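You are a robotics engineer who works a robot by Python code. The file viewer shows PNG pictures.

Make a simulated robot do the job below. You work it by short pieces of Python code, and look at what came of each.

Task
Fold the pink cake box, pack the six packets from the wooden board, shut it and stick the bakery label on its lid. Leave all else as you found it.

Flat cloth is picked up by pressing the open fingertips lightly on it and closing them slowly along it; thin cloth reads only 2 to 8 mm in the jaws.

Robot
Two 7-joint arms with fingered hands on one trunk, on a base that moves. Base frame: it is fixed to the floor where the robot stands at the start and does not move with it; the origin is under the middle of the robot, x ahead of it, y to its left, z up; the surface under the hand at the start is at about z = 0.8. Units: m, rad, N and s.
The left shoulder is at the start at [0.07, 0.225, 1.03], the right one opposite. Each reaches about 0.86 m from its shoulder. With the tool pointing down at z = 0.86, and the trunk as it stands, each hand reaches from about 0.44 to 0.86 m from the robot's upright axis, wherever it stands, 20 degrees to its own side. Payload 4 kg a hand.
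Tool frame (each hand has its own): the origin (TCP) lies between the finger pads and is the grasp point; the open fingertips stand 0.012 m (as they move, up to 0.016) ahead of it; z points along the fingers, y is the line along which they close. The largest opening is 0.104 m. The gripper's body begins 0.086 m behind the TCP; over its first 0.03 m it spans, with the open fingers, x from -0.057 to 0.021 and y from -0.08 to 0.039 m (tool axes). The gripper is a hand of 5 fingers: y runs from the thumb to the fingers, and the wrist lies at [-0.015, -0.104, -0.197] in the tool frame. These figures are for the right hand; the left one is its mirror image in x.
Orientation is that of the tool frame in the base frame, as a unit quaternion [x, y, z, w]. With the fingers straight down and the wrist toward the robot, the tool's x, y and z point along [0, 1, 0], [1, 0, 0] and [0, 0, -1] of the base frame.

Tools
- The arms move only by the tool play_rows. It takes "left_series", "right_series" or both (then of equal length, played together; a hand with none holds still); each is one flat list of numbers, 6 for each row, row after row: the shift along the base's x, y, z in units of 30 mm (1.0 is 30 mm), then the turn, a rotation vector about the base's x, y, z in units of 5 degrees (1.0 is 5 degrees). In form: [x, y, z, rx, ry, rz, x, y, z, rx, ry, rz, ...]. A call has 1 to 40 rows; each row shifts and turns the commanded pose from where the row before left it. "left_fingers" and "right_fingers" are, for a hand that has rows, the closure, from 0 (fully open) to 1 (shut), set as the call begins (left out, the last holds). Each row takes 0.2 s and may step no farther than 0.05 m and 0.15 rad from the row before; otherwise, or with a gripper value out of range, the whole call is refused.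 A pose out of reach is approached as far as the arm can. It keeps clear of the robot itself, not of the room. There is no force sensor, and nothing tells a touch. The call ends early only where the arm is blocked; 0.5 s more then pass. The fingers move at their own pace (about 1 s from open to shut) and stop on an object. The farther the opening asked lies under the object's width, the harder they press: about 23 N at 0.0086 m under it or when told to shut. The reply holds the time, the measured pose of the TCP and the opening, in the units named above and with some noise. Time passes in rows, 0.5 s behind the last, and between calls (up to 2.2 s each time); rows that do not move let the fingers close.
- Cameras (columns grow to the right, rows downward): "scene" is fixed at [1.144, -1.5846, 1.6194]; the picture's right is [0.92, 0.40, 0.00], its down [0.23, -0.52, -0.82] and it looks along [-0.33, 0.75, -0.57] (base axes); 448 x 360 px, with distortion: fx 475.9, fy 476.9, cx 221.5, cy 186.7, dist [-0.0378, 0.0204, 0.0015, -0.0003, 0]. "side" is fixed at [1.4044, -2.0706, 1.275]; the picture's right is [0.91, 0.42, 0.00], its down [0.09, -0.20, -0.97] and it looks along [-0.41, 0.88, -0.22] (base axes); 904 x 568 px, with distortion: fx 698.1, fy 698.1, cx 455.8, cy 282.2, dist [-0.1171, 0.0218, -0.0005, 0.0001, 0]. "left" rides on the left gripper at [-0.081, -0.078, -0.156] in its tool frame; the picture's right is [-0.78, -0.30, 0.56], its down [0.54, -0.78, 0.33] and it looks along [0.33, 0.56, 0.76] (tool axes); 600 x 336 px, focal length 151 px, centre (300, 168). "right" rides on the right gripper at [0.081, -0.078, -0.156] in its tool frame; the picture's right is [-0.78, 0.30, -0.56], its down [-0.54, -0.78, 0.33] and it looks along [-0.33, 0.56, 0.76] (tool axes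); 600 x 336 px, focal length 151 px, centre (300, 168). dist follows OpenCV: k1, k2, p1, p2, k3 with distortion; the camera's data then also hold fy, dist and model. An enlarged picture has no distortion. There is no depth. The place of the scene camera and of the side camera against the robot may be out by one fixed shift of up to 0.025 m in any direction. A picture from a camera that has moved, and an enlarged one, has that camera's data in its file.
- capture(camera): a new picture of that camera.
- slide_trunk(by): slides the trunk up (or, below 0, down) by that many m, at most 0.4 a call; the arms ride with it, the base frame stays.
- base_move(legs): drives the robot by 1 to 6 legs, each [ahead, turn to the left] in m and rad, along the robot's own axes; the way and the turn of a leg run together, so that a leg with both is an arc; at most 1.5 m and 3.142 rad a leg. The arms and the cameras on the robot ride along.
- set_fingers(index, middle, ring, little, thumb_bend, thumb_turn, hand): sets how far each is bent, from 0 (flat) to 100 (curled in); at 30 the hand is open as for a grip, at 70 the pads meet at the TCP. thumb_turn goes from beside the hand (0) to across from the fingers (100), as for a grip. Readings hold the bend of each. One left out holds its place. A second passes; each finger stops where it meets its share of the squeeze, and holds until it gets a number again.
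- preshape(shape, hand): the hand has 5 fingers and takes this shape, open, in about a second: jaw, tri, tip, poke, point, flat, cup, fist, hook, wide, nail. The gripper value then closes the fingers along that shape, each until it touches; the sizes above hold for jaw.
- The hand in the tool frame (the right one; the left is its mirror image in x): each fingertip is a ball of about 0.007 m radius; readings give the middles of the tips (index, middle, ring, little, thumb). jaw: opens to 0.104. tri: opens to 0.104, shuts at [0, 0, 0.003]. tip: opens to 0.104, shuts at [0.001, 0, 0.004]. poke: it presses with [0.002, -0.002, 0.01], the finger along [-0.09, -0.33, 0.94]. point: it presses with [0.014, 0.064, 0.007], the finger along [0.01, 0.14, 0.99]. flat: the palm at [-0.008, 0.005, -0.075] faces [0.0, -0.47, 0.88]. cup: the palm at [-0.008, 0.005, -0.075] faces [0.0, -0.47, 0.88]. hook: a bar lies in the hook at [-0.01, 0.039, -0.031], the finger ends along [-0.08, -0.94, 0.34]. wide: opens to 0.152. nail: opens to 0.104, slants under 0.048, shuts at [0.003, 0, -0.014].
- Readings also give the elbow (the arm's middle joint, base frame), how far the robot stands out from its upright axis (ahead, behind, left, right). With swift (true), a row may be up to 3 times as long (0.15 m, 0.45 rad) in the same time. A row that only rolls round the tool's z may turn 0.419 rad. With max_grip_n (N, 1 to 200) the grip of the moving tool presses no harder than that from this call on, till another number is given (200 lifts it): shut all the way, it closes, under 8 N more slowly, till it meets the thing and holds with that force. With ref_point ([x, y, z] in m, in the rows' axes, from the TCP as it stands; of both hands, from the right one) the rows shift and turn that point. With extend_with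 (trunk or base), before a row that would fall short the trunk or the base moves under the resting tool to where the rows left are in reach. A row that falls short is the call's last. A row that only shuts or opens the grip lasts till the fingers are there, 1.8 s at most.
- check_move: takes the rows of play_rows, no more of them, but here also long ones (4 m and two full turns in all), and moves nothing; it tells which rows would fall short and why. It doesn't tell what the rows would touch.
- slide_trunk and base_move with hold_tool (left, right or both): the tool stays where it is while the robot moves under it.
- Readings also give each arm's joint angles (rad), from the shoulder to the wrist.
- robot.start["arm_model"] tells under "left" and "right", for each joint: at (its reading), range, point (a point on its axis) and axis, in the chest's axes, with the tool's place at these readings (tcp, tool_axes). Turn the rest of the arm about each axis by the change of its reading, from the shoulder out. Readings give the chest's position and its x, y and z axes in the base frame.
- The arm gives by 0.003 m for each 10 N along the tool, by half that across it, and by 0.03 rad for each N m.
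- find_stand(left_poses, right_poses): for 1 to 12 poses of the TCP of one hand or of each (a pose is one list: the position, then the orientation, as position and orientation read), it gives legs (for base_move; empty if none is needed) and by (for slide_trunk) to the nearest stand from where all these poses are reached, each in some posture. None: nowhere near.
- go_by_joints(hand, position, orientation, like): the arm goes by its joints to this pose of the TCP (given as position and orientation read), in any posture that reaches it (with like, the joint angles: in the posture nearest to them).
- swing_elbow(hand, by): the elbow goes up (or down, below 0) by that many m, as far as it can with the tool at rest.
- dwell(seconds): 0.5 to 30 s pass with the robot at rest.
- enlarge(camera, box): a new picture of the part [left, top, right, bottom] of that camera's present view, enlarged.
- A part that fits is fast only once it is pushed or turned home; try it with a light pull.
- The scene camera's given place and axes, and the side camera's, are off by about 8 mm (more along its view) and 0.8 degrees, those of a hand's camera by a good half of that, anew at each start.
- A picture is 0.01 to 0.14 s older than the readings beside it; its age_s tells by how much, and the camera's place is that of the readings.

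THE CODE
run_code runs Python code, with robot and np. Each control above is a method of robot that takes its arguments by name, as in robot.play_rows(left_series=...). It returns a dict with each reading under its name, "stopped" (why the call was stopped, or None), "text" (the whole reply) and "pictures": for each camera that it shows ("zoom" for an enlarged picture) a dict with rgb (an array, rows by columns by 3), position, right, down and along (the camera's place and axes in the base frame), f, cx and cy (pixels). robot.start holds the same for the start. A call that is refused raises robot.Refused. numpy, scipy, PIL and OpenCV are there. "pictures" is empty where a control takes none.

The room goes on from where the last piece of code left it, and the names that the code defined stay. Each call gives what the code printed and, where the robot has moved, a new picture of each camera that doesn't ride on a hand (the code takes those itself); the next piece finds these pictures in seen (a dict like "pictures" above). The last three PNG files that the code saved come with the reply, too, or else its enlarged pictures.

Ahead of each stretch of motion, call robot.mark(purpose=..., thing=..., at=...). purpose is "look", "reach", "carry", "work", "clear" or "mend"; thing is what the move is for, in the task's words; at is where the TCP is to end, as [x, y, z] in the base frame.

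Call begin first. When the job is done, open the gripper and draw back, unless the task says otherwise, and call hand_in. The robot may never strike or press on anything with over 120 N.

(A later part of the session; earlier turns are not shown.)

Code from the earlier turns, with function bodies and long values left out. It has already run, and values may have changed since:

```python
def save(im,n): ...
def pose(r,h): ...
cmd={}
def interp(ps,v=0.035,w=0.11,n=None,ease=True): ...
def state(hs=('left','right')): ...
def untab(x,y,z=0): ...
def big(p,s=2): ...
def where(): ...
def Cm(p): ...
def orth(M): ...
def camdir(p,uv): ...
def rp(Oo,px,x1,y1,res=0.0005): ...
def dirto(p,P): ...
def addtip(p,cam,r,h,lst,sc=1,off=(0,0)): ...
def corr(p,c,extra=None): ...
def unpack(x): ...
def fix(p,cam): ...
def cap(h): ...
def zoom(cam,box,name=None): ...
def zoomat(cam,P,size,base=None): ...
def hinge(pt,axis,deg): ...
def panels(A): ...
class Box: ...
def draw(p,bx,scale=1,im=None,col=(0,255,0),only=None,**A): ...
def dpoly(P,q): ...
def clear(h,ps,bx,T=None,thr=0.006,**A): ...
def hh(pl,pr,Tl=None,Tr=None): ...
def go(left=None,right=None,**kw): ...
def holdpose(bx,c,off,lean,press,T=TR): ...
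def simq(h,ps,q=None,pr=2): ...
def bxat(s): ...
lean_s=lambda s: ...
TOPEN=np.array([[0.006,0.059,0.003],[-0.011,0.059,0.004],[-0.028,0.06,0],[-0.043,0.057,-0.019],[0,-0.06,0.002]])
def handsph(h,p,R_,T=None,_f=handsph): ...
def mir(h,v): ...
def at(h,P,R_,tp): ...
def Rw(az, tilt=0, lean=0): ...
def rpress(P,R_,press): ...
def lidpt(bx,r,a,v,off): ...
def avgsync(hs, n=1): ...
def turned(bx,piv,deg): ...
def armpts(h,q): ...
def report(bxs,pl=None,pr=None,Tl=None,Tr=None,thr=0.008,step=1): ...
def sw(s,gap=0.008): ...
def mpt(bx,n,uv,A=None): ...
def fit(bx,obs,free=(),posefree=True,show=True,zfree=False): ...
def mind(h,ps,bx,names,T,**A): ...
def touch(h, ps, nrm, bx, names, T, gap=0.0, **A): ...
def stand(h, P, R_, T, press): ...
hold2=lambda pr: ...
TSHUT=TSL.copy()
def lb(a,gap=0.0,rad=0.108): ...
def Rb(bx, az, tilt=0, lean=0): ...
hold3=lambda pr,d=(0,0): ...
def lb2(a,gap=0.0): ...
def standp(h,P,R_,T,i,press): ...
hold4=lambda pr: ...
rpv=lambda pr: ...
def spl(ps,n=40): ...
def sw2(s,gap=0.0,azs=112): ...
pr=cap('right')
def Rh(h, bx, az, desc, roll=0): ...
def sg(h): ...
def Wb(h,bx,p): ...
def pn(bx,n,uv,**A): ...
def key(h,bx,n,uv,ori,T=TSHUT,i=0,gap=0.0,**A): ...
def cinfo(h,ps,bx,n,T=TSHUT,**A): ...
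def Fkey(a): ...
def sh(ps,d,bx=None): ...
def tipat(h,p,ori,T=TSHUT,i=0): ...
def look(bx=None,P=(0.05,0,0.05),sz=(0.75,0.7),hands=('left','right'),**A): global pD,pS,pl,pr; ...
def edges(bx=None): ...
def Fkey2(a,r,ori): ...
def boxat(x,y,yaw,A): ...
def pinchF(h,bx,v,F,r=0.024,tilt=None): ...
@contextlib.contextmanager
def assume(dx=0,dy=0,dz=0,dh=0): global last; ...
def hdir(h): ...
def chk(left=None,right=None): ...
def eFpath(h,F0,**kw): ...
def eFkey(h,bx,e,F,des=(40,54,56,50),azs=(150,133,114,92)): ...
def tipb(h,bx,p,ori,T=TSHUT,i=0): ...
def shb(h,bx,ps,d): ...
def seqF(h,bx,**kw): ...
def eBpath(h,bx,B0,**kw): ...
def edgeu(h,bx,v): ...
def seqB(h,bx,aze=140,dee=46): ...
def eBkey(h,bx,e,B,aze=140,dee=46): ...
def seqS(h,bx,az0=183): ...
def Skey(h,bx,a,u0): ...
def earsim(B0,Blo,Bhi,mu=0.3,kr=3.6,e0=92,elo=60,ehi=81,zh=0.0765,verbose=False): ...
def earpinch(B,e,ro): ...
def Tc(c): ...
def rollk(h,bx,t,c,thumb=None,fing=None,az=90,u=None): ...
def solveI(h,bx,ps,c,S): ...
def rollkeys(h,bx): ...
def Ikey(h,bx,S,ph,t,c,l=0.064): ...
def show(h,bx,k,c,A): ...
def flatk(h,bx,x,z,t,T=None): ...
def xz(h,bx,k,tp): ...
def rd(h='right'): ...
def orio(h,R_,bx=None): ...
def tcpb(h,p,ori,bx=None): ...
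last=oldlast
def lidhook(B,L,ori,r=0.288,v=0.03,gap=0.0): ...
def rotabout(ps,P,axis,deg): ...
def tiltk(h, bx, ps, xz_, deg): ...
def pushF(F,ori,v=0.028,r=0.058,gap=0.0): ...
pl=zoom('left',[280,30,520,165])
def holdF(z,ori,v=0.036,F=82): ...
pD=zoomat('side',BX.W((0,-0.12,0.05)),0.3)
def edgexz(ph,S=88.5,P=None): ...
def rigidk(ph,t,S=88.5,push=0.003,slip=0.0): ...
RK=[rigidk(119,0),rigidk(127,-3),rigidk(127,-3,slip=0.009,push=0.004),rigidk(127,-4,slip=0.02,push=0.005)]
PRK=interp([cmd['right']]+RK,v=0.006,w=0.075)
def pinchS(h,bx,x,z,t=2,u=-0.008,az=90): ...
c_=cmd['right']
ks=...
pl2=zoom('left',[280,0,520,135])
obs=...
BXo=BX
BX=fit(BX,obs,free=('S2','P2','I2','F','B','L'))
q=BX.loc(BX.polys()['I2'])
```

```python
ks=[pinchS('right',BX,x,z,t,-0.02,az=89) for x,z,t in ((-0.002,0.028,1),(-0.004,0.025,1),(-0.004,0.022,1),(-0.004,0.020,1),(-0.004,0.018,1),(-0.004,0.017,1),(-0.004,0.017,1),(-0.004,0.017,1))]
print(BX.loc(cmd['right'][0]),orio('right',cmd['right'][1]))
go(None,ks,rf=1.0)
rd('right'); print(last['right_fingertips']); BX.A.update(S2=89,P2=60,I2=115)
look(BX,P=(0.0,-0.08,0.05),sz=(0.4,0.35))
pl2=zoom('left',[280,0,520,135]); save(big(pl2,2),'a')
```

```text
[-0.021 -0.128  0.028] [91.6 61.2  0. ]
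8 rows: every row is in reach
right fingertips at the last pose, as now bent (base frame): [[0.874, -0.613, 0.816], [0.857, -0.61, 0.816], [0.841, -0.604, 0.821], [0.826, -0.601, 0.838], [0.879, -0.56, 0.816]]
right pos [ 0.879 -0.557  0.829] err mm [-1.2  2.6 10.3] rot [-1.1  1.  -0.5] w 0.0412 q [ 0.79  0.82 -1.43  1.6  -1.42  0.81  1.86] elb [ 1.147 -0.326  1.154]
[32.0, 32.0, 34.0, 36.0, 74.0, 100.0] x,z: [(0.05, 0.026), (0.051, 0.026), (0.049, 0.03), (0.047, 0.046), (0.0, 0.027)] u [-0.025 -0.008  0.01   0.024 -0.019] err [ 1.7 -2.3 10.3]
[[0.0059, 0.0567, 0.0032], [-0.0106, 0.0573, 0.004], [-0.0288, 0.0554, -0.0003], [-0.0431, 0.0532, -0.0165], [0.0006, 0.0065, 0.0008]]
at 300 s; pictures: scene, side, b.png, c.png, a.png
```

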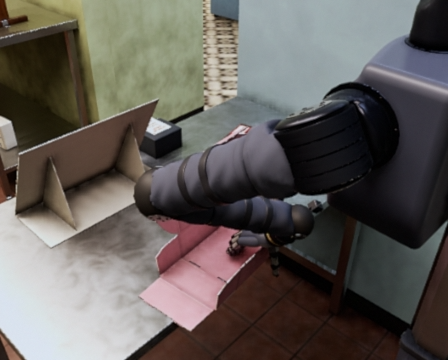

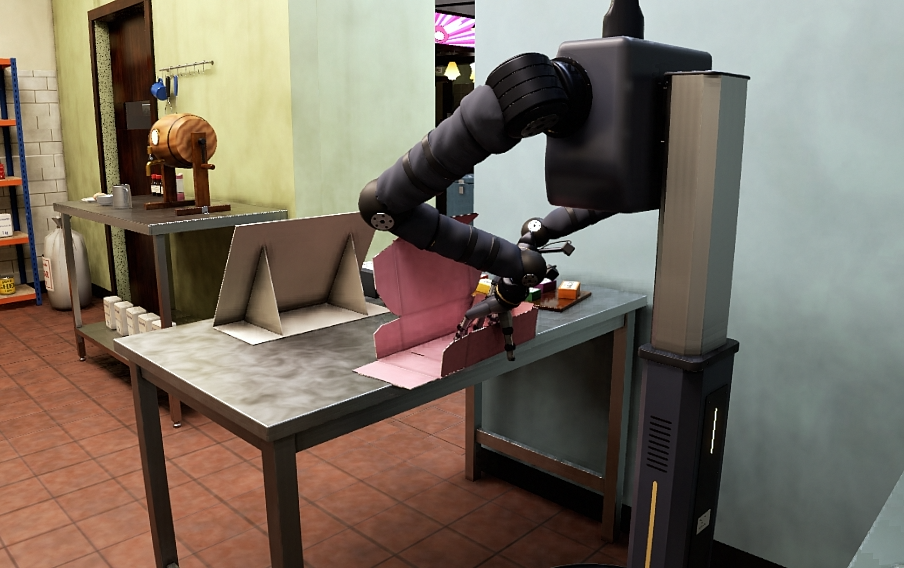

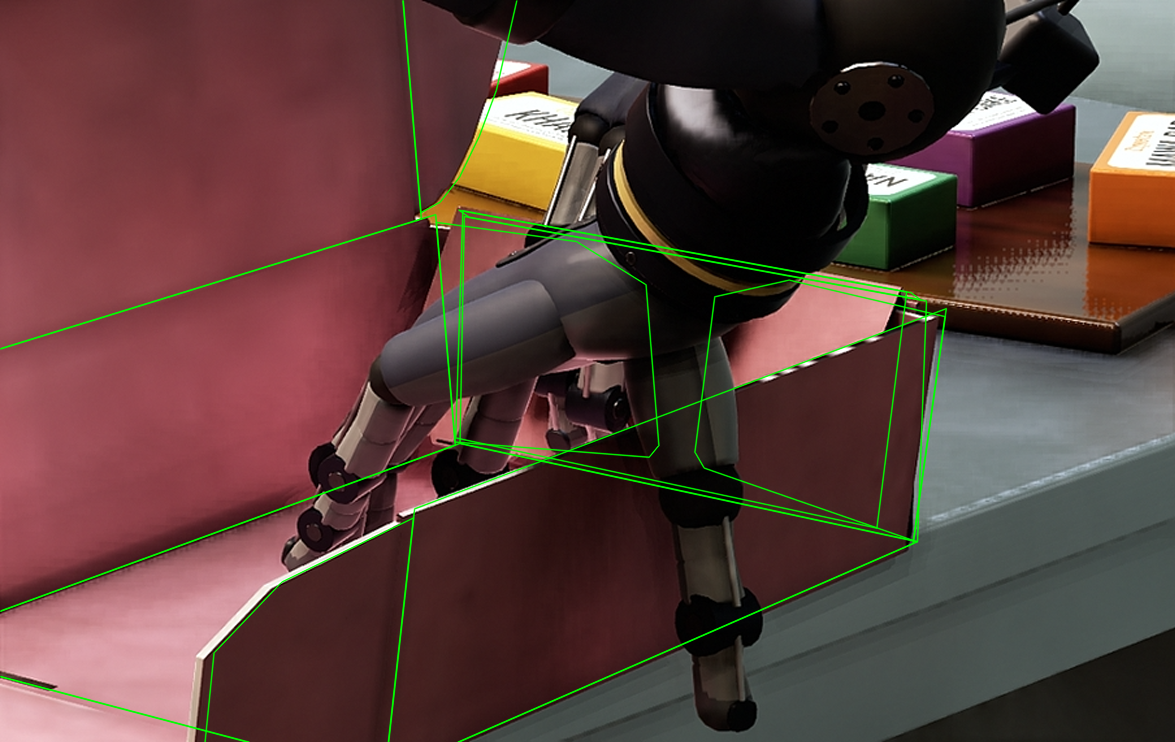

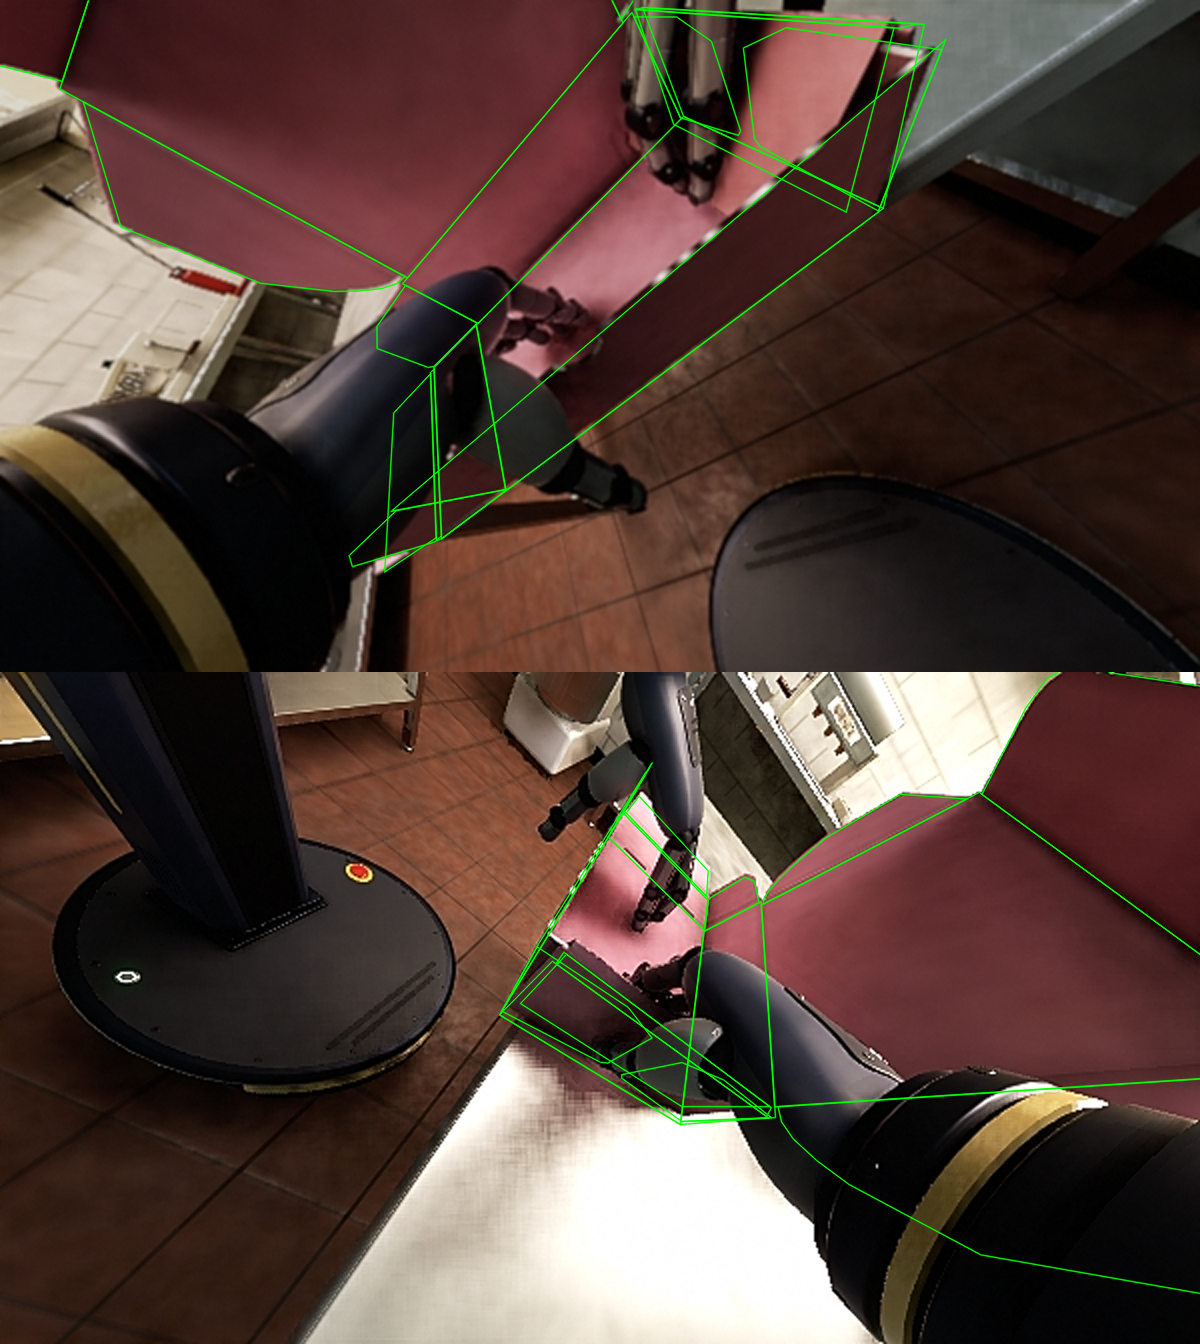

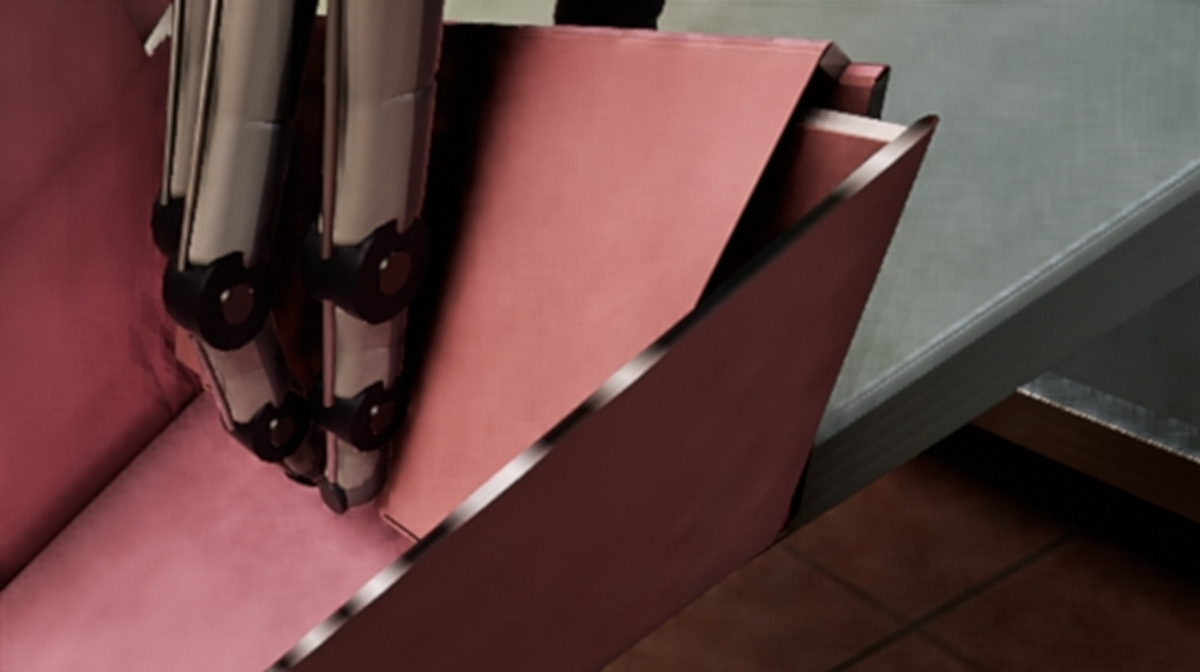

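```python
pz=zoom('left',[400,0,500,56]); im=big(pz,2); save(im,'a')
b=Box(BX.o,BX.yaw,{**BX.A,'S2':90,'P2':45,'I2':102})
save(draw(pz,b,2,only=('S2','P2','I2','eF2','F')),'b')
pz2=zoomat('side',BX.W((0.0,-0.13,0.06)),0.2); save(big(pz2,1.3),'c')
print(BX.loc(pz['position']),pz['f'])
```

```text
[-0.162 -0.036  0.156] 904.0
at 303 s; pictures: a.png, b.png, c.png
```

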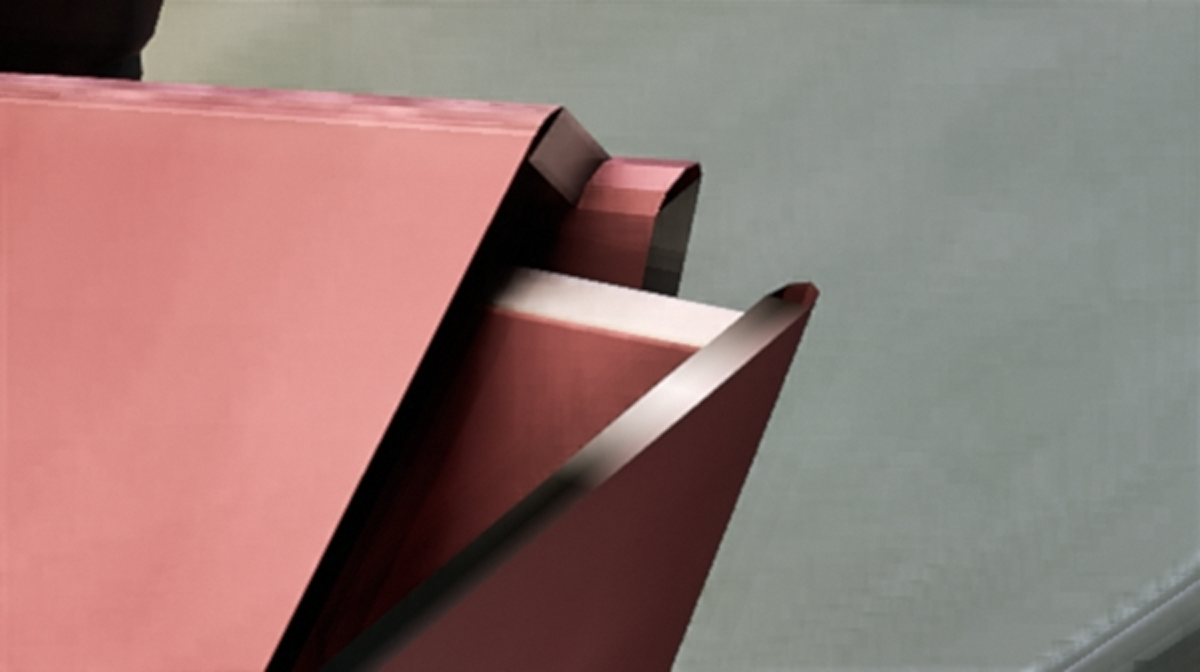

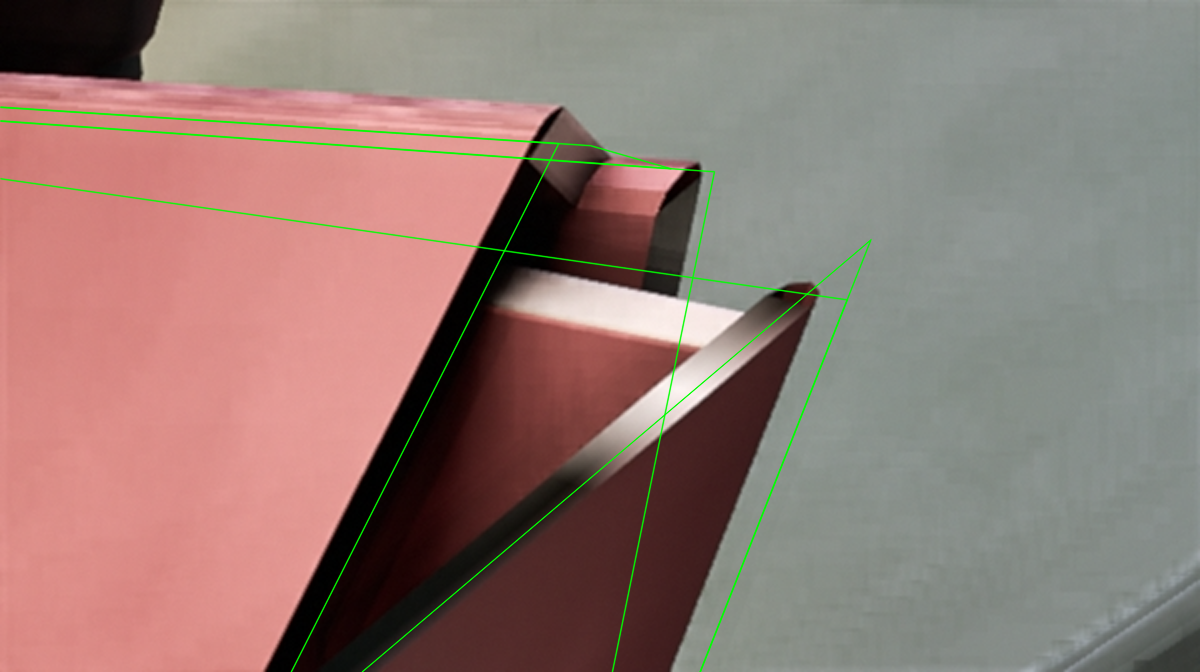

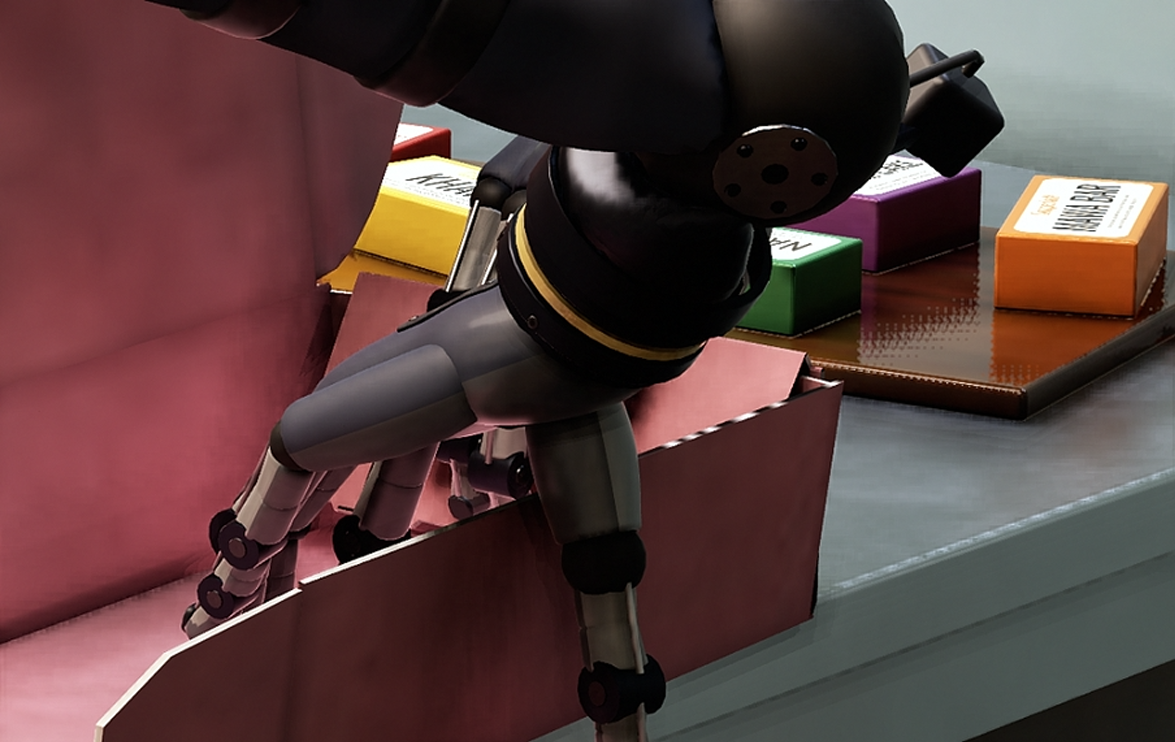

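```python
ks=[pinchS('right',BX,x,z,t,-0.02,az=89) for x,z,t in ((-0.006,0.023,1),(-0.009,0.025,1),(-0.011,0.025,1),(-0.012,0.024,1),(-0.012,0.024,1),(-0.012,0.023,1),(-0.012,0.023,1))]
go(None,ks)
rd('right'); print(last['right_fingertips']); state()
look(BX,P=(0.0,-0.08,0.05),sz=(0.4,0.35))
pl2=zoom('left',[280,0,520,135]); save(big(pl2,2),'a')
```

```text
7 rows: every row is in reach
right fingertips at the last pose, as now bent (base frame): [[0.875, -0.609, 0.824], [0.858, -0.605, 0.823], [0.842, -0.599, 0.827], [0.828, -0.593, 0.844], [0.882, -0.558, 0.825]]
right pos [ 0.881 -0.556  0.829] err mm [-1.2 -3.9  4.8] rot [-0.9  0.8 -0.4] w 0.0413 q [ 0.79  0.83 -1.43  1.6  -1.42  0.81  1.86] elb [ 1.144 -0.331  1.154]
[31.0, 31.0, 33.0, 37.0, 74.0, 100.0] x,z: [(0.05, 0.027), (0.05, 0.026), (0.048, 0.03), (0.043, 0.046), (-0.0, 0.028)] u [-0.027 -0.009  0.007  0.021 -0.022] err [0.3 4.1 4.8]
[[0.0066, 0.0582, 0.0031], [-0.0114, 0.0575, 0.0042], [-0.0274, 0.0558, -0.0003], [-0.0416, 0.0512, -0.0158], [0.002, 0.0076, 0.0003]]
left pos [ 0.891 -0.739  0.811] err mm [-0.9  2.2  3.9] rot [1.  1.5 0.1] w 0.0963 q [ 1.01  0.24 -2.21  1.93  0.14 -1.55  2.21] elb [ 0.787 -0.983  1.14 ]
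right pos [ 0.881 -0.556  0.829] err mm [-1.2 -3.9  4.8] rot [-0.9  0.8 -0.4] w 0.0413 q [ 0.79  0.83 -1.43  1.6  -1.42  0.81  1.86] elb [ 1.144 -0.331  1.154]
at 309 s; pictures: scene, side, b.png, c.png, a.png
```

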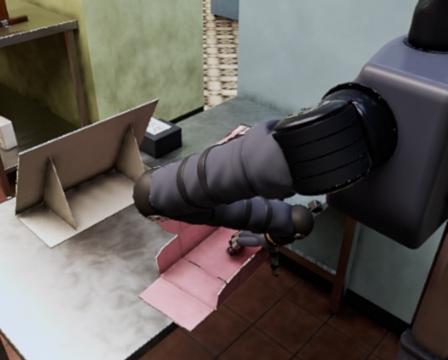

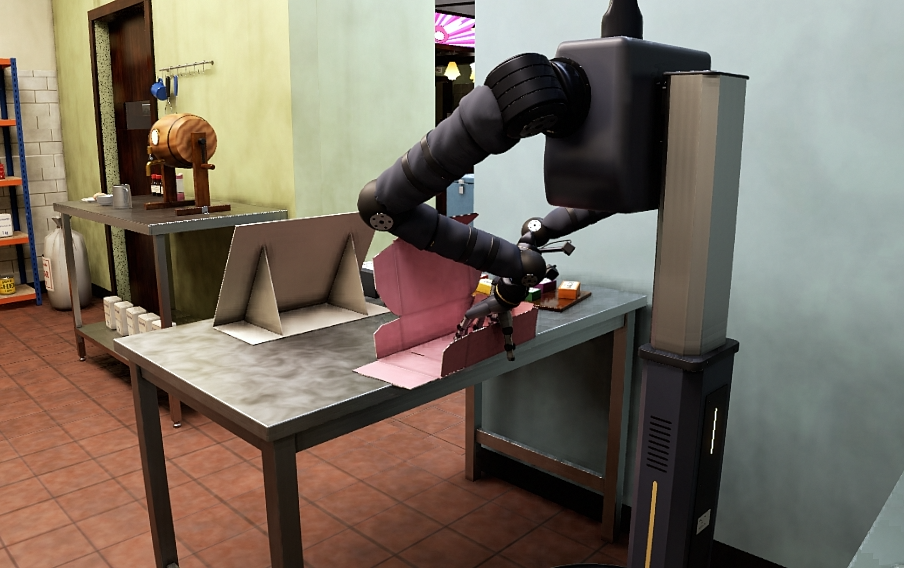

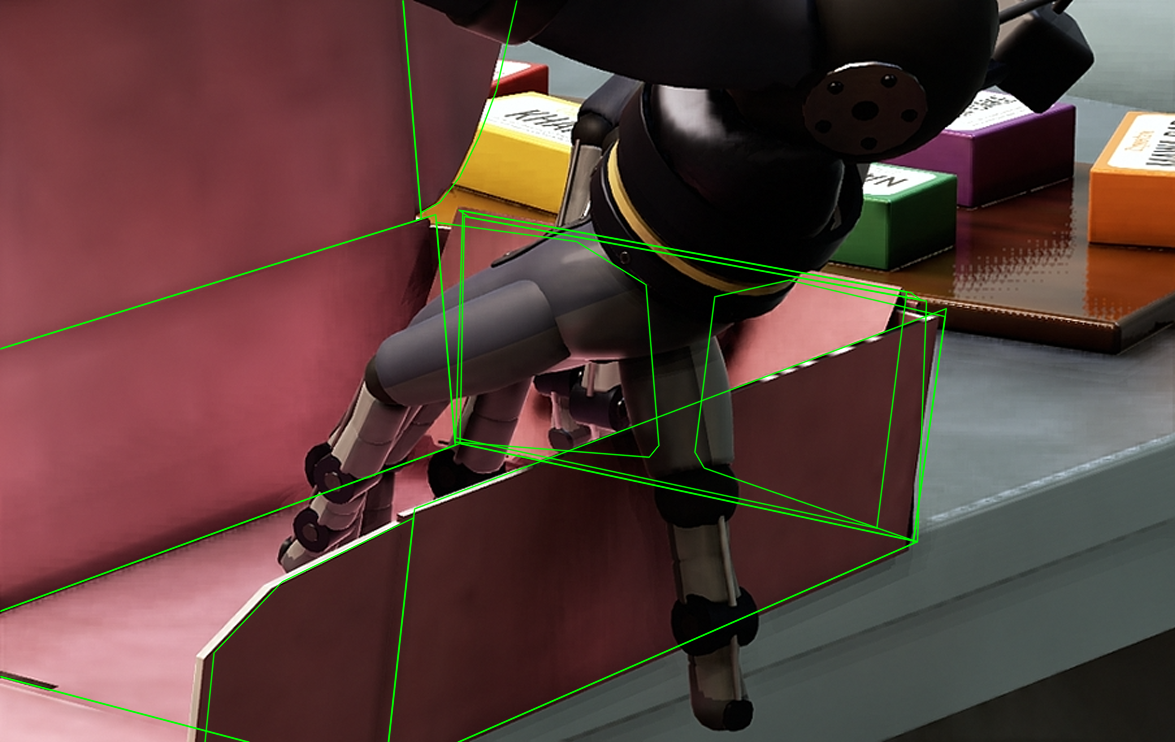

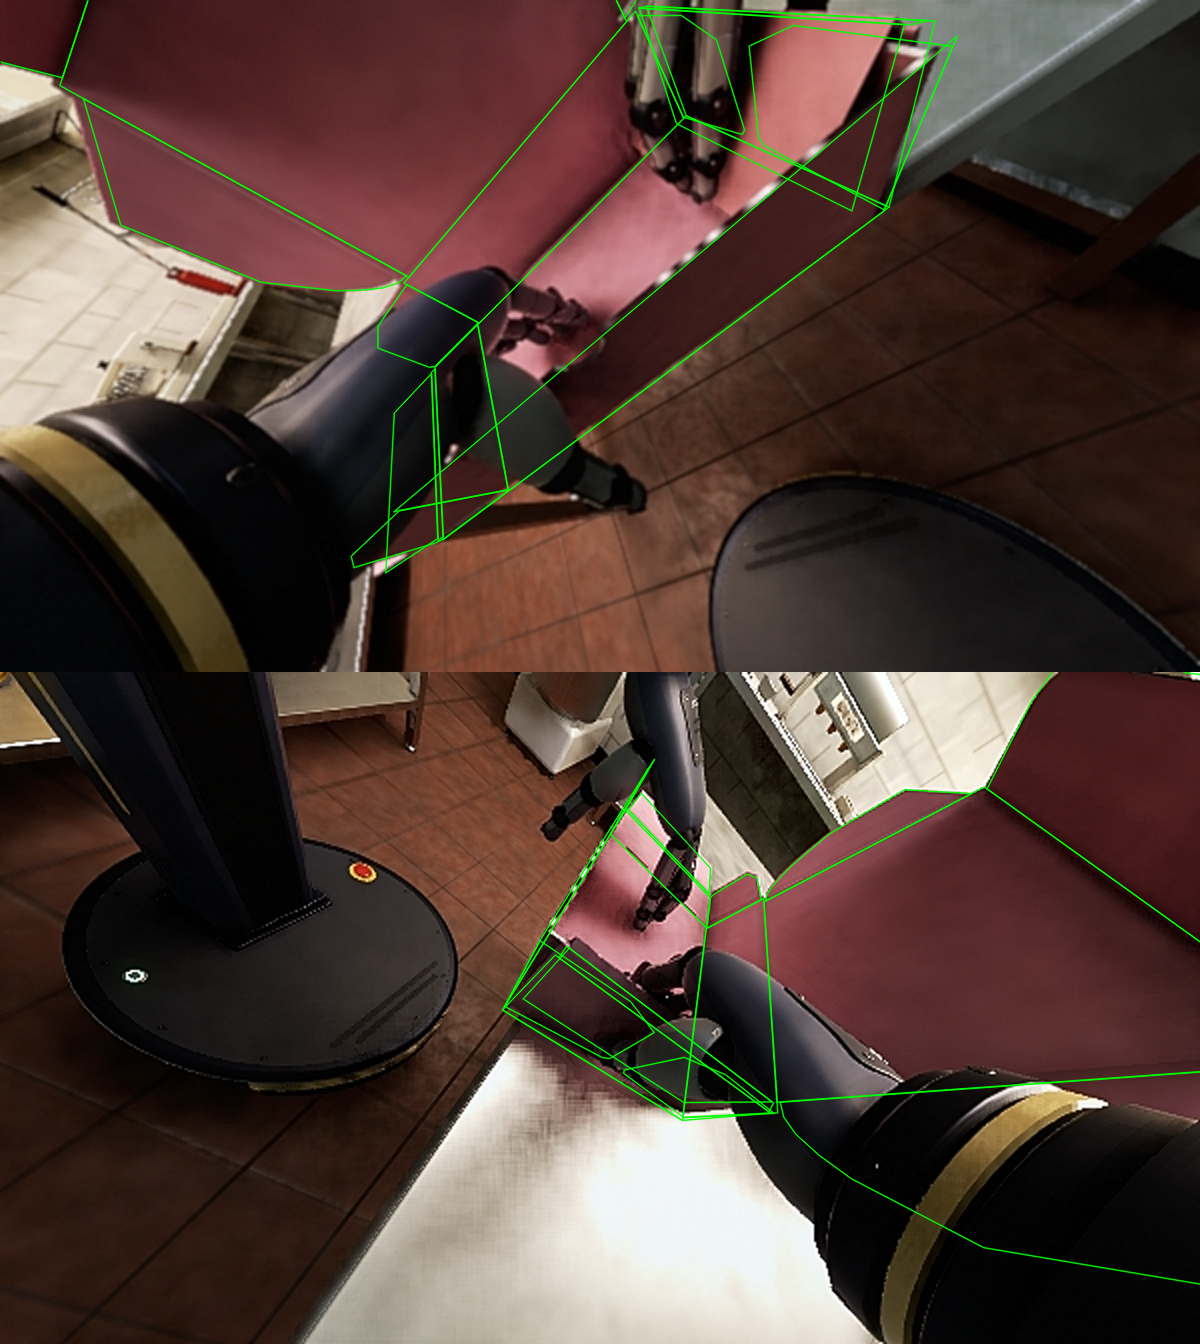

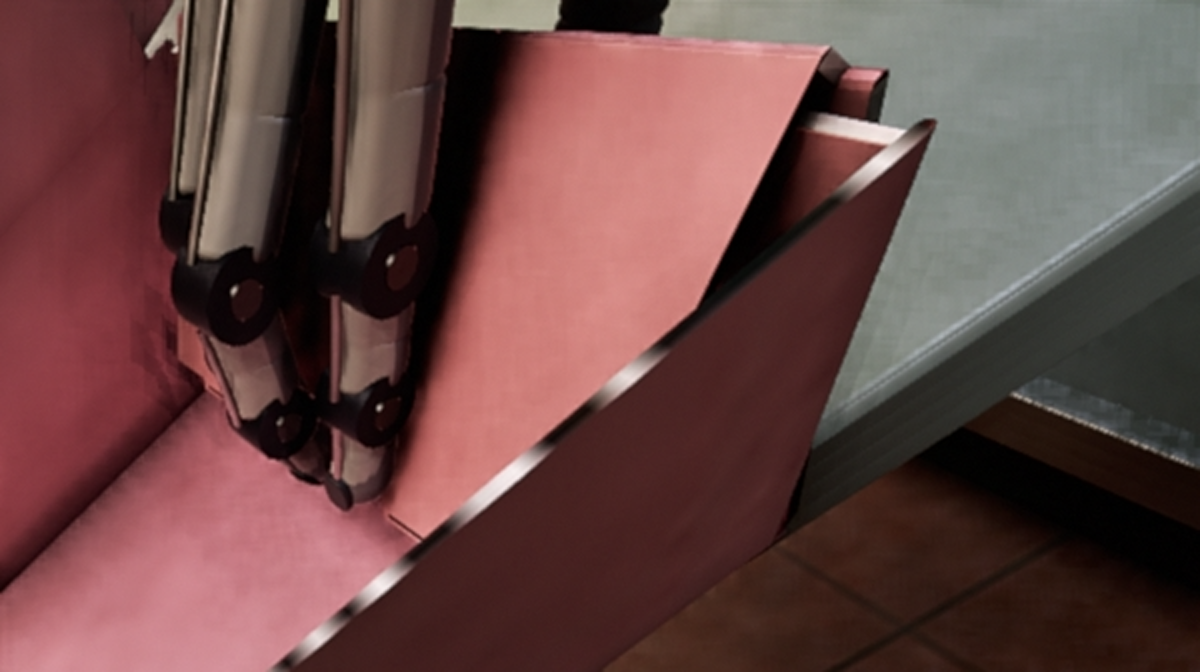

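```python
pA=zoomat('side',BX.W((0.085,0.14,0.045)),0.26); pB=zoomat('side',BX.W((-0.085,0.14,0.04)),0.26); pC=zoomat('side',BX.W((0.0,-0.13,0.04)),0.26)
b=Box(BX.W([0,0.002,0]),BX.yaw,{**BX.A,'S2':88,'P2':42,'I2':105})
save(draw(pA,b,1.3),'a'); save(draw(pB,b,1.3),'b'); save(draw(pC,b,1.3),'c')
```

```text
at 312 s; pictures: a.png, b.png, c.png
```

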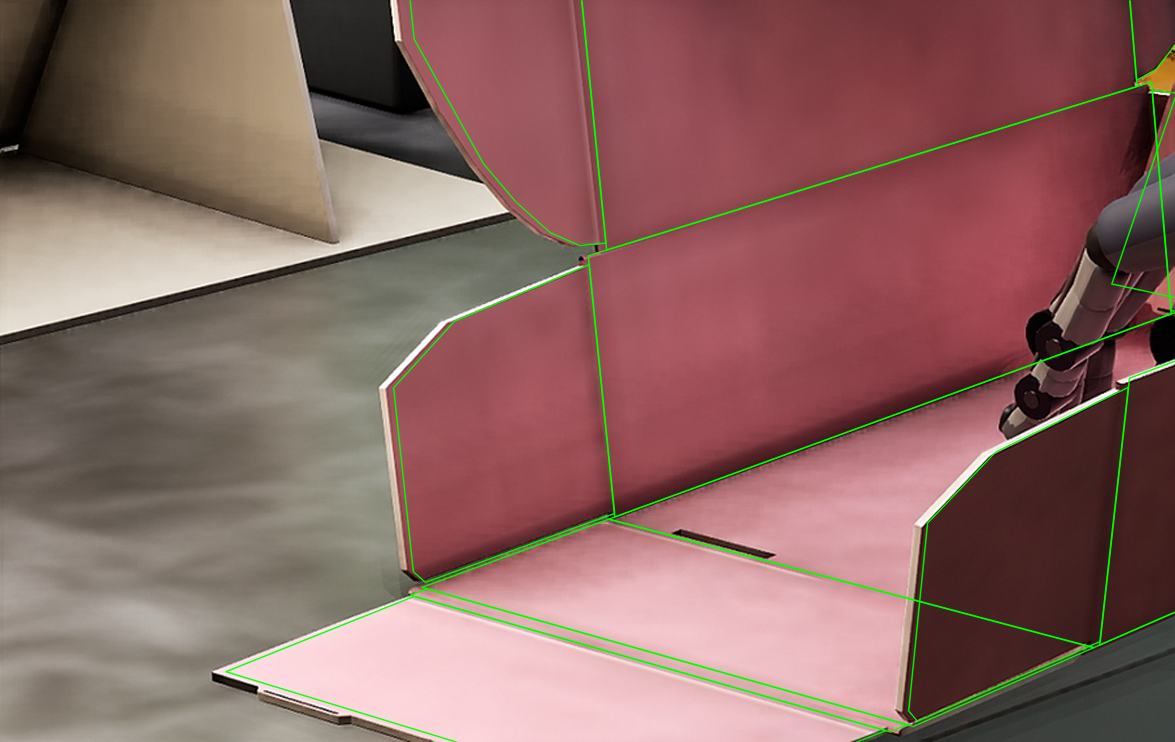

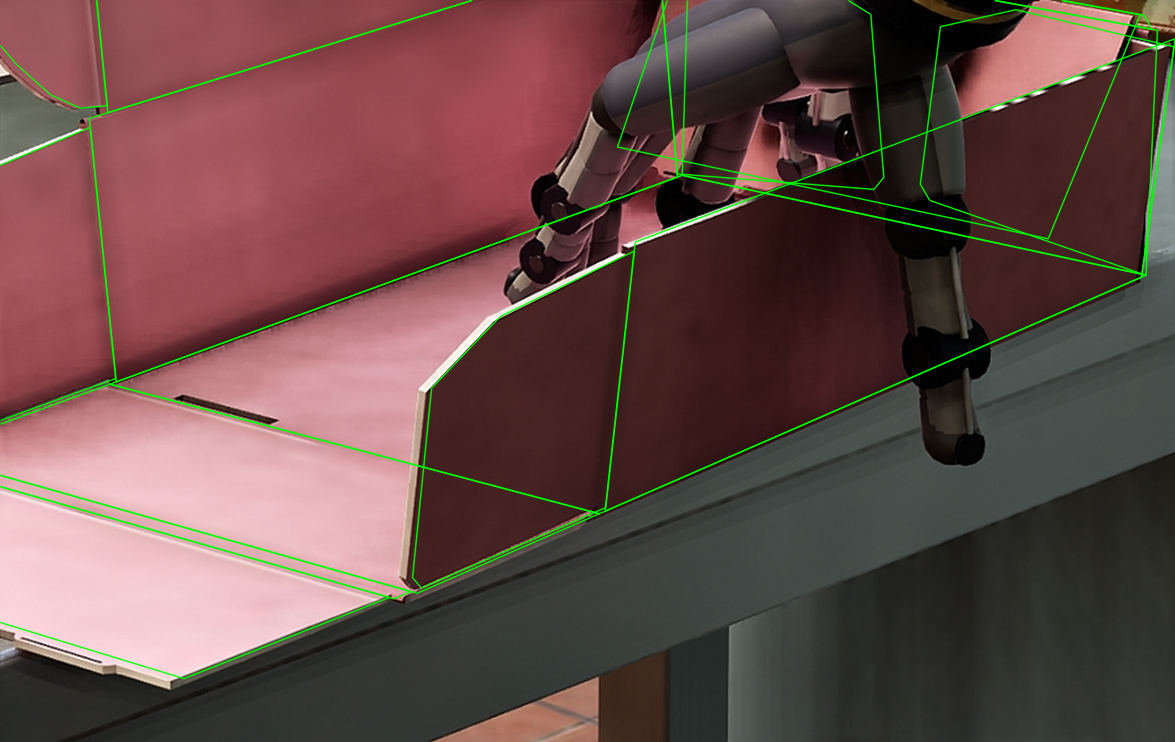

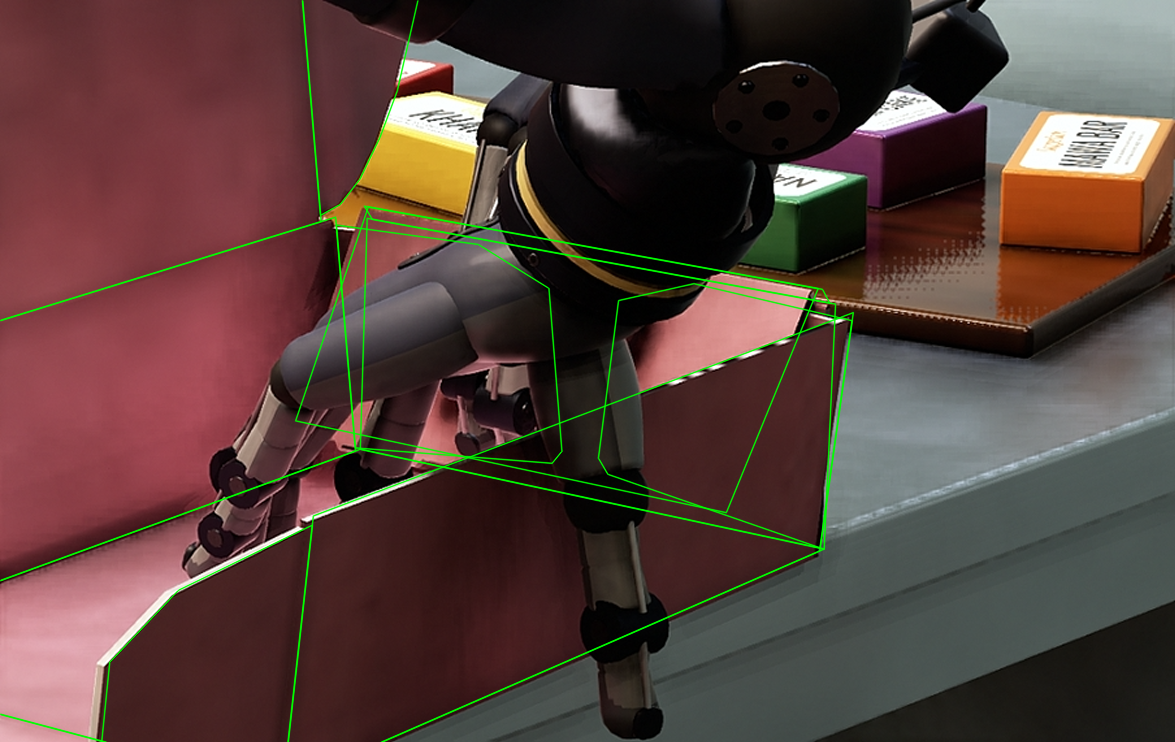

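```python
obs=[(pA,1.3,(383,388),'eB1',(0.1405,0.209)),(pA,1.3,(404,570),'eB1',(0.090,0.209)),(pA,1.3,(442,323),'eB1',(0.153,0.184)),(pA,1.3,(213,677),'I1',(0.078,0.285)),(pA,1.3,(583,260),'B',(0.1595,0.13)),
(pB,1.3,(421,391),'eF1',(-0.1405,0.209)),(pB,1.3,(404,577),'eF1',(-0.090,0.209)),(pB,1.3,(489,318),'eF1',(-0.153,0.184)),(pB,1.3,(171,685),'I1',(-0.078,0.285)),(pC,1.3,(843,319),'F',(-0.157,-0.13)),(pC,1.3,(817,549),'F',(-0.085,-0.13)),(pC,1.3,(322,218),'L',(0.1595,-0.1225)),
(pl,2,(935,48),'F',(-0.157,-0.13)),(pl,2,(120,225),'W1',(0.294,0.188)),(pr,2,(987,786-672),'L',(0.3245,0.118)),(pr,2,(683,1112-672),'base',(0.085,-0.1325))]
BX=fit(BX,obs,free=('F','B','L')); BX.A.update(S2=88.5,P2=42,I2=105,eF2=90,eB2=90); edges(); rd('right')
def seqF2(h,bx):
    ks=[eFkey(h,bx,e,bx.A['F']+dF) for e,dF in ((0,0),(25,2),(50,3),(75,3),(100,1),(125,0),(150,0))]; return ks
kF=seqF2('left',BX)
for k,n,A in kF: print(A,BX.loc(k[0]),cinfo('left',k,BX,n,**A),clear('left',k,BX,TSHUT,0.012,**A))
kB=[eBkey('left',BX,e,BX.A['B']+dB) for e,dB in ((0,0),(25,2),(50,3),(75,2),(100,0),(125,0),(140,0),(155,0))]
for k,n,A in kB: print(A,BX.loc(k[0]),cinfo('left',k,BX,n,**A),clear('left',k,BX,TSHUT,0.012,**A,eF1=80))
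```

```text
box [ 1.009 -0.381] yaw -174.4 {'F': 83.8, 'B': 83.7, 'L': -0.4} res [0.7 0.8 1.3 1.4 1.  0.7 0.7 0.5 1.1 0.7 1.3 2.  2.4 2.3 1.4 2.4]
table edge u: [(-0.285, np.float64(-0.087)), (-0.2, np.float64(-0.079)), (-0.13, np.float64(-0.072)), (0, np.float64(-0.059)), (0.13, np.float64(-0.047)), (0.2, np.float64(-0.04)), (0.285, np.float64(-0.032))]
[31.0, 31.0, 33.0, 37.0, 74.0, 100.0] x,z: [(0.046, 0.027), (0.045, 0.026), (0.044, 0.03), (0.039, 0.046), (-0.005, 0.028)] u [-0.027 -0.009  0.007  0.021 -0.022] err [0.3 4.1 4.8]
{'eF1': 0, 'F': np.float64(83.81478424709476)} [-0.126  0.183  0.039] f2 at [-0.146  0.199] off-normal 20 {'eF1:f3tip': 8, 'eF1:f1tip': 11, 'eF1:f2tip': 4, 'eF1:f2': 0, 'eF1:f1': 4}
{'eF1': 25, 'F': np.float64(85.81478424709476)} [-0.098  0.192  0.041] f1 at [-0.152  0.187] off-normal 23 {'eF1:f1tip': 11, 'eF1:f2tip': 7, 'eF1:f2': 2, 'eF1:f1': 0}
{'eF1': 50, 'F': np.float64(86.81478424709476)} [-0.07   0.19   0.041] f1 at [-0.149  0.192] off-normal 21 {'eF1:f2': 7, 'eF1:f1': 0}
{'eF1': 75, 'F': np.float64(86.81478424709476)} [-0.043  0.173  0.041] f1 at [-0.145  0.2  ] off-normal 33 {'eF1:f1tip': 12, 'eF1:f0': 8, 'eF1:f2': 10, 'eF1:f1': 0}
{'eF1': 100, 'F': np.float64(84.81478424709476)} [-0.028  0.142  0.041] f0 at [-0.15   0.187] off-normal 0 {'eF1:f1tip': 9, 'eF1:f0': 0, 'eF1:f0tip': 4, 'eF1:f1': 0}
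{'eF1': 125, 'F': np.float64(83.81478424709476)} [-0.029  0.113  0.04 ] f0 at [-0.148  0.192] off-normal 0 {'eF1:f1tip': 12, 'eF1:f0': 0, 'eF1:f0tip': 2, 'eF1:f1': 7}
{'eF1': 150, 'F': np.float64(83.81478424709476)} [-0.042  0.087  0.036] f0 at [-0.146  0.195] off-normal 0 {'eF1:thtip': 11, 'eF1:f0': 0, 'eF1:f0tip': 0}
{'eB1': 0, 'B': np.float64(83.72063948529353)} [0.104 0.199 0.039] f0tip at [0.134 0.192] off-normal 0 {'eB1:thtip': 4, 'eB1:th': 2, 'eB1:f0': 0, 'eB1:f0tip': 0, 'W1:f0': 10}
{'eB1': 25, 'B': np.float64(85.72063948529353)} [0.076 0.196 0.038] f0tip at [0.13  0.191] off-normal 0 {'eB1:thtip': 9, 'eB1:th': 9, 'eB1:f0': 0, 'eB1:f0tip': 0, 'W1:palm': 11, 'W1:f0': 11, 'W1:f1': 10}
{'eB1': 50, 'B': np.float64(86.72063948529353)} [0.052 0.183 0.035] f0tip at [0.126 0.19 ] off-normal 0 {'eB1:thtip': 10, 'eB1:f0': 0, 'eB1:f0tip': 0, 'W1:palm': 11, 'W1:f1': 8}
{'eB1': 75, 'B': np.float64(85.72063948529353)} [0.036 0.163 0.033] f0 at [0.145 0.192] off-normal 0 {'eB1:thtip': 10, 'eB1:f1tip': 9, 'eB1:f0': 0, 'eB1:f0tip': 0, 'eB1:f1': 2}
{'eB1': 100, 'B': np.float64(83.72063948529353)} [0.028 0.144 0.033] f1 at [0.154 0.172] off-normal 16 {'eB1:f1tip': 9, 'eB1:f0': 8, 'eB1:f2': 9, 'eB1:f0tip': 8, 'eB1:f1': 0}
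{'eB1': 125, 'B': np.float64(83.72063948529353)} [0.025 0.12  0.031] f1 at [0.153 0.177] off-normal 6 {'eF1:th': 10, 'eB1:f1tip': 9, 'eB1:f2tip': 11, 'eB1:f2': 6, 'eB1:f1': 0}
{'eB1': 140, 'B': np.float64(83.72063948529353)} [0.028 0.104 0.03 ] f1 at [0.153 0.181] off-normal 0 {'eB1:f1tip': 9, 'eB1:f2tip': 9, 'eB1:f2': 3, 'eB1:f1': 0}
{'eB1': 155, 'B': np.float64(83.72063948529353)} [0.035 0.091 0.028] f2 at [0.144 0.167] off-normal 0 {'eB1:f3tip': 9, 'eB1:f1tip': 9, 'eB1:f2tip': 5, 'eB1:f2': 0, 'eB1:f3': 8, 'eB1:f1': 1}
at 312 s; pictures: none, as the robot has not moved
```

```python
cL=cmd['left']; print(BX.loc(cL[0]),orio('left',cL[1]))
ksF=[k[0] for k in kF]; ksB=[k[0] for k in kB]
T1a=interp(spl([cL,sh(cL,[0.001,0,0.015]),tcpb('left',(-0.074,0.042,0.06),(173,60,0)),tcpb('left',(-0.085,0.06,0.10),(170,56,0))]),v=0.03,ease=False)
T1b=interp(spl([T1a[-1],tcpb('left',(-0.11,0.10,0.108),(164,51,0)),tcpb('left',(-0.14,0.155,0.09),(156,45,0)),sh(ksF[0],[-0.018,0.002,0.012]),sh(ksF[0],[-0.008,0,0])]),v=0.026)
PE1=interp(spl([T1b[-1]]+ksF),v=0.02,w=0.09)
rel=[ksF[-1],tipb('left',BX,(-0.040,0.108,0.056),(95,50,0)),tipb('left',BX,(-0.024,0.145,0.056),(98,50,2)),tipb('left',BX,(-0.008,0.20,0.055),(100,48,5)),tipb('left',BX,(0.06,0.245,0.05),(102,46,12)),sh(ksB[0],(0.012,0.04,0.006)),sh(ksB[0],(0.010,0.004,0.0))]
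T2=interp(spl(rel),v=0.03); PE2=interp(spl([T2[-1]]+ksB),v=0.02,w=0.09)
print(len(T1a),len(T1b),len(PE1),len(T2),len(PE2)); print(chk(T1a+T1b+PE1)); print(chk(T1a+T1b+PE1+T2+PE2))
for p in T1a+T1b[:3]: print('a',BX.loc(p[0]),clear('left',p,BX,TOPEN,0.012))
for p in T1b[2:]: print('b',BX.loc(p[0]),clear('left',p,BX,TSHUT,0.012))
for p in T2: print('2',BX.loc(p[0]),clear('left',p,BX,TSHUT,0.012,eF1=80))
q=simq('left',T1a+T1b+PE1+T2+PE2,pr=4)
```

```text
[-0.075  0.033  0.005] [173.5  62.   -0. ]
4 8 14 12 11
every row is in reach
every row is in reach
a [-0.073  0.034  0.031] {}
a [-0.074  0.04   0.055] {}
a [-0.077  0.049  0.079] {}
a [-0.085  0.06   0.1  ] {}
a [-0.092  0.07   0.104] {}
a [-0.105  0.092  0.108] {}
a [-0.119  0.114  0.106] {}
b [-0.119  0.114  0.106] {}
b [-0.132  0.135  0.1  ] {}
b [-0.14   0.157  0.089] {}
b [-0.144  0.176  0.072] {}
b [-0.142  0.185  0.048] {}
b [-0.134  0.183  0.039] {'eF1:f2tip': 12, 'eF1:f2': 8, 'eF1:f1': 11}
2 [-0.04   0.095  0.047] {}
2 [-0.031  0.117  0.06 ] {'eF1:thtip': 9, 'eF1:th': 5}
2 [-0.02   0.143  0.06 ] {'eF1:thtip': -8, 'eF1:f1tip': -2, 'eF1:th': 6, 'eF1:f0': 1, 'eF1:f0tip': -5}
2 [-0.012  0.17   0.059] {'eF1:f0tip': 11}
2 [-0.006  0.198  0.059] {}
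2 [0.012 0.22  0.057] {}
2 [0.034 0.237 0.056] {}
2 [0.059 0.249 0.053] {}
2 [0.087 0.252 0.05 ] {}
2 [0.113 0.243 0.046] {}
2 [0.117 0.217 0.041] {}
2 [0.114 0.203 0.039] {'eB1:f0': 10, 'eB1:f0tip': 10}
0 [ 0.65  0.42 -1.74  2.   -0.08 -1.59  1.74] 0.0 0.41 elb [0.254 0.343 1.072] wr [0.224 0.037 1.028] 0.38
4 [-0.12  0.44 -1.02  2.31 -0.53 -1.45  0.99] 0.0 0.2 elb [0.045 0.351 1.015] wr [0.18  0.081 1.087] 0.295
8 [-0.38  0.94 -1.03  2.38 -0.86 -0.97  1.35] 0.0 0.13 elb [0.003 0.481 1.122] wr [0.101 0.196 1.047] 0.276
12 [-0.28  1.03 -1.1   2.16 -1.11 -0.76  1.69] 0.0 0.36 elb [0.027 0.5   1.141] wr [0.109 0.244 0.985] 0.338
16 [ 0.03  1.16 -1.12  2.17 -0.3  -0.48  1.06] 0.0 0.34 elb [0.083 0.52  1.171] wr [0.204 0.277 1.019] 0.334
20 [ 0.47  1.06 -1.33  2.01  0.66 -0.4   0.12] 0.0 0.5 elb [0.155 0.503 1.162] wr [0.301 0.266 1.026] 0.376
24 [ 0.45  0.87 -1.21  1.87  1.31 -0.52 -0.75] 0.0 0.65 elb [0.174 0.466 1.119] wr [0.344 0.229 1.011] 0.413
28 [ 0.25  0.96 -0.91  1.91  1.45 -0.62 -0.88] 0.0 0.61 elb [0.132 0.486 1.127] wr [0.346 0.282 1.032] 0.404
32 [ 0.02  0.91 -0.45  1.67  1.76 -0.84 -1.19] 0.0 0.84 elb [0.093 0.481 1.112] wr [0.374 0.391 1.018] 0.46
36 [ 0.23  0.61 -0.31  1.33  1.61 -1.07 -1.16] 0.0 0.94 elb [0.15  0.41  1.058] wr [0.453 0.389 0.994] 0.529
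40 [ 0.03  0.63 -0.3   1.57  1.53 -0.92 -1.08] 0.0 0.95 elb [0.098 0.416 1.052] wr [0.397 0.356 0.991] 0.482
44 [-0.09  0.68 -0.49  1.83  1.07 -0.55 -0.61] 0.0 0.68 elb [0.064 0.424 1.056] wr [0.327 0.273 0.99 ] 0.421
48 [-0.13  0.45 -0.52  1.89  0.26 -0.61  0.06] 0.0 0.63 elb [0.049 0.359 1.019] wr [0.308 0.19  0.99 ] 0.409
at 314 s; pictures: scene, side
```

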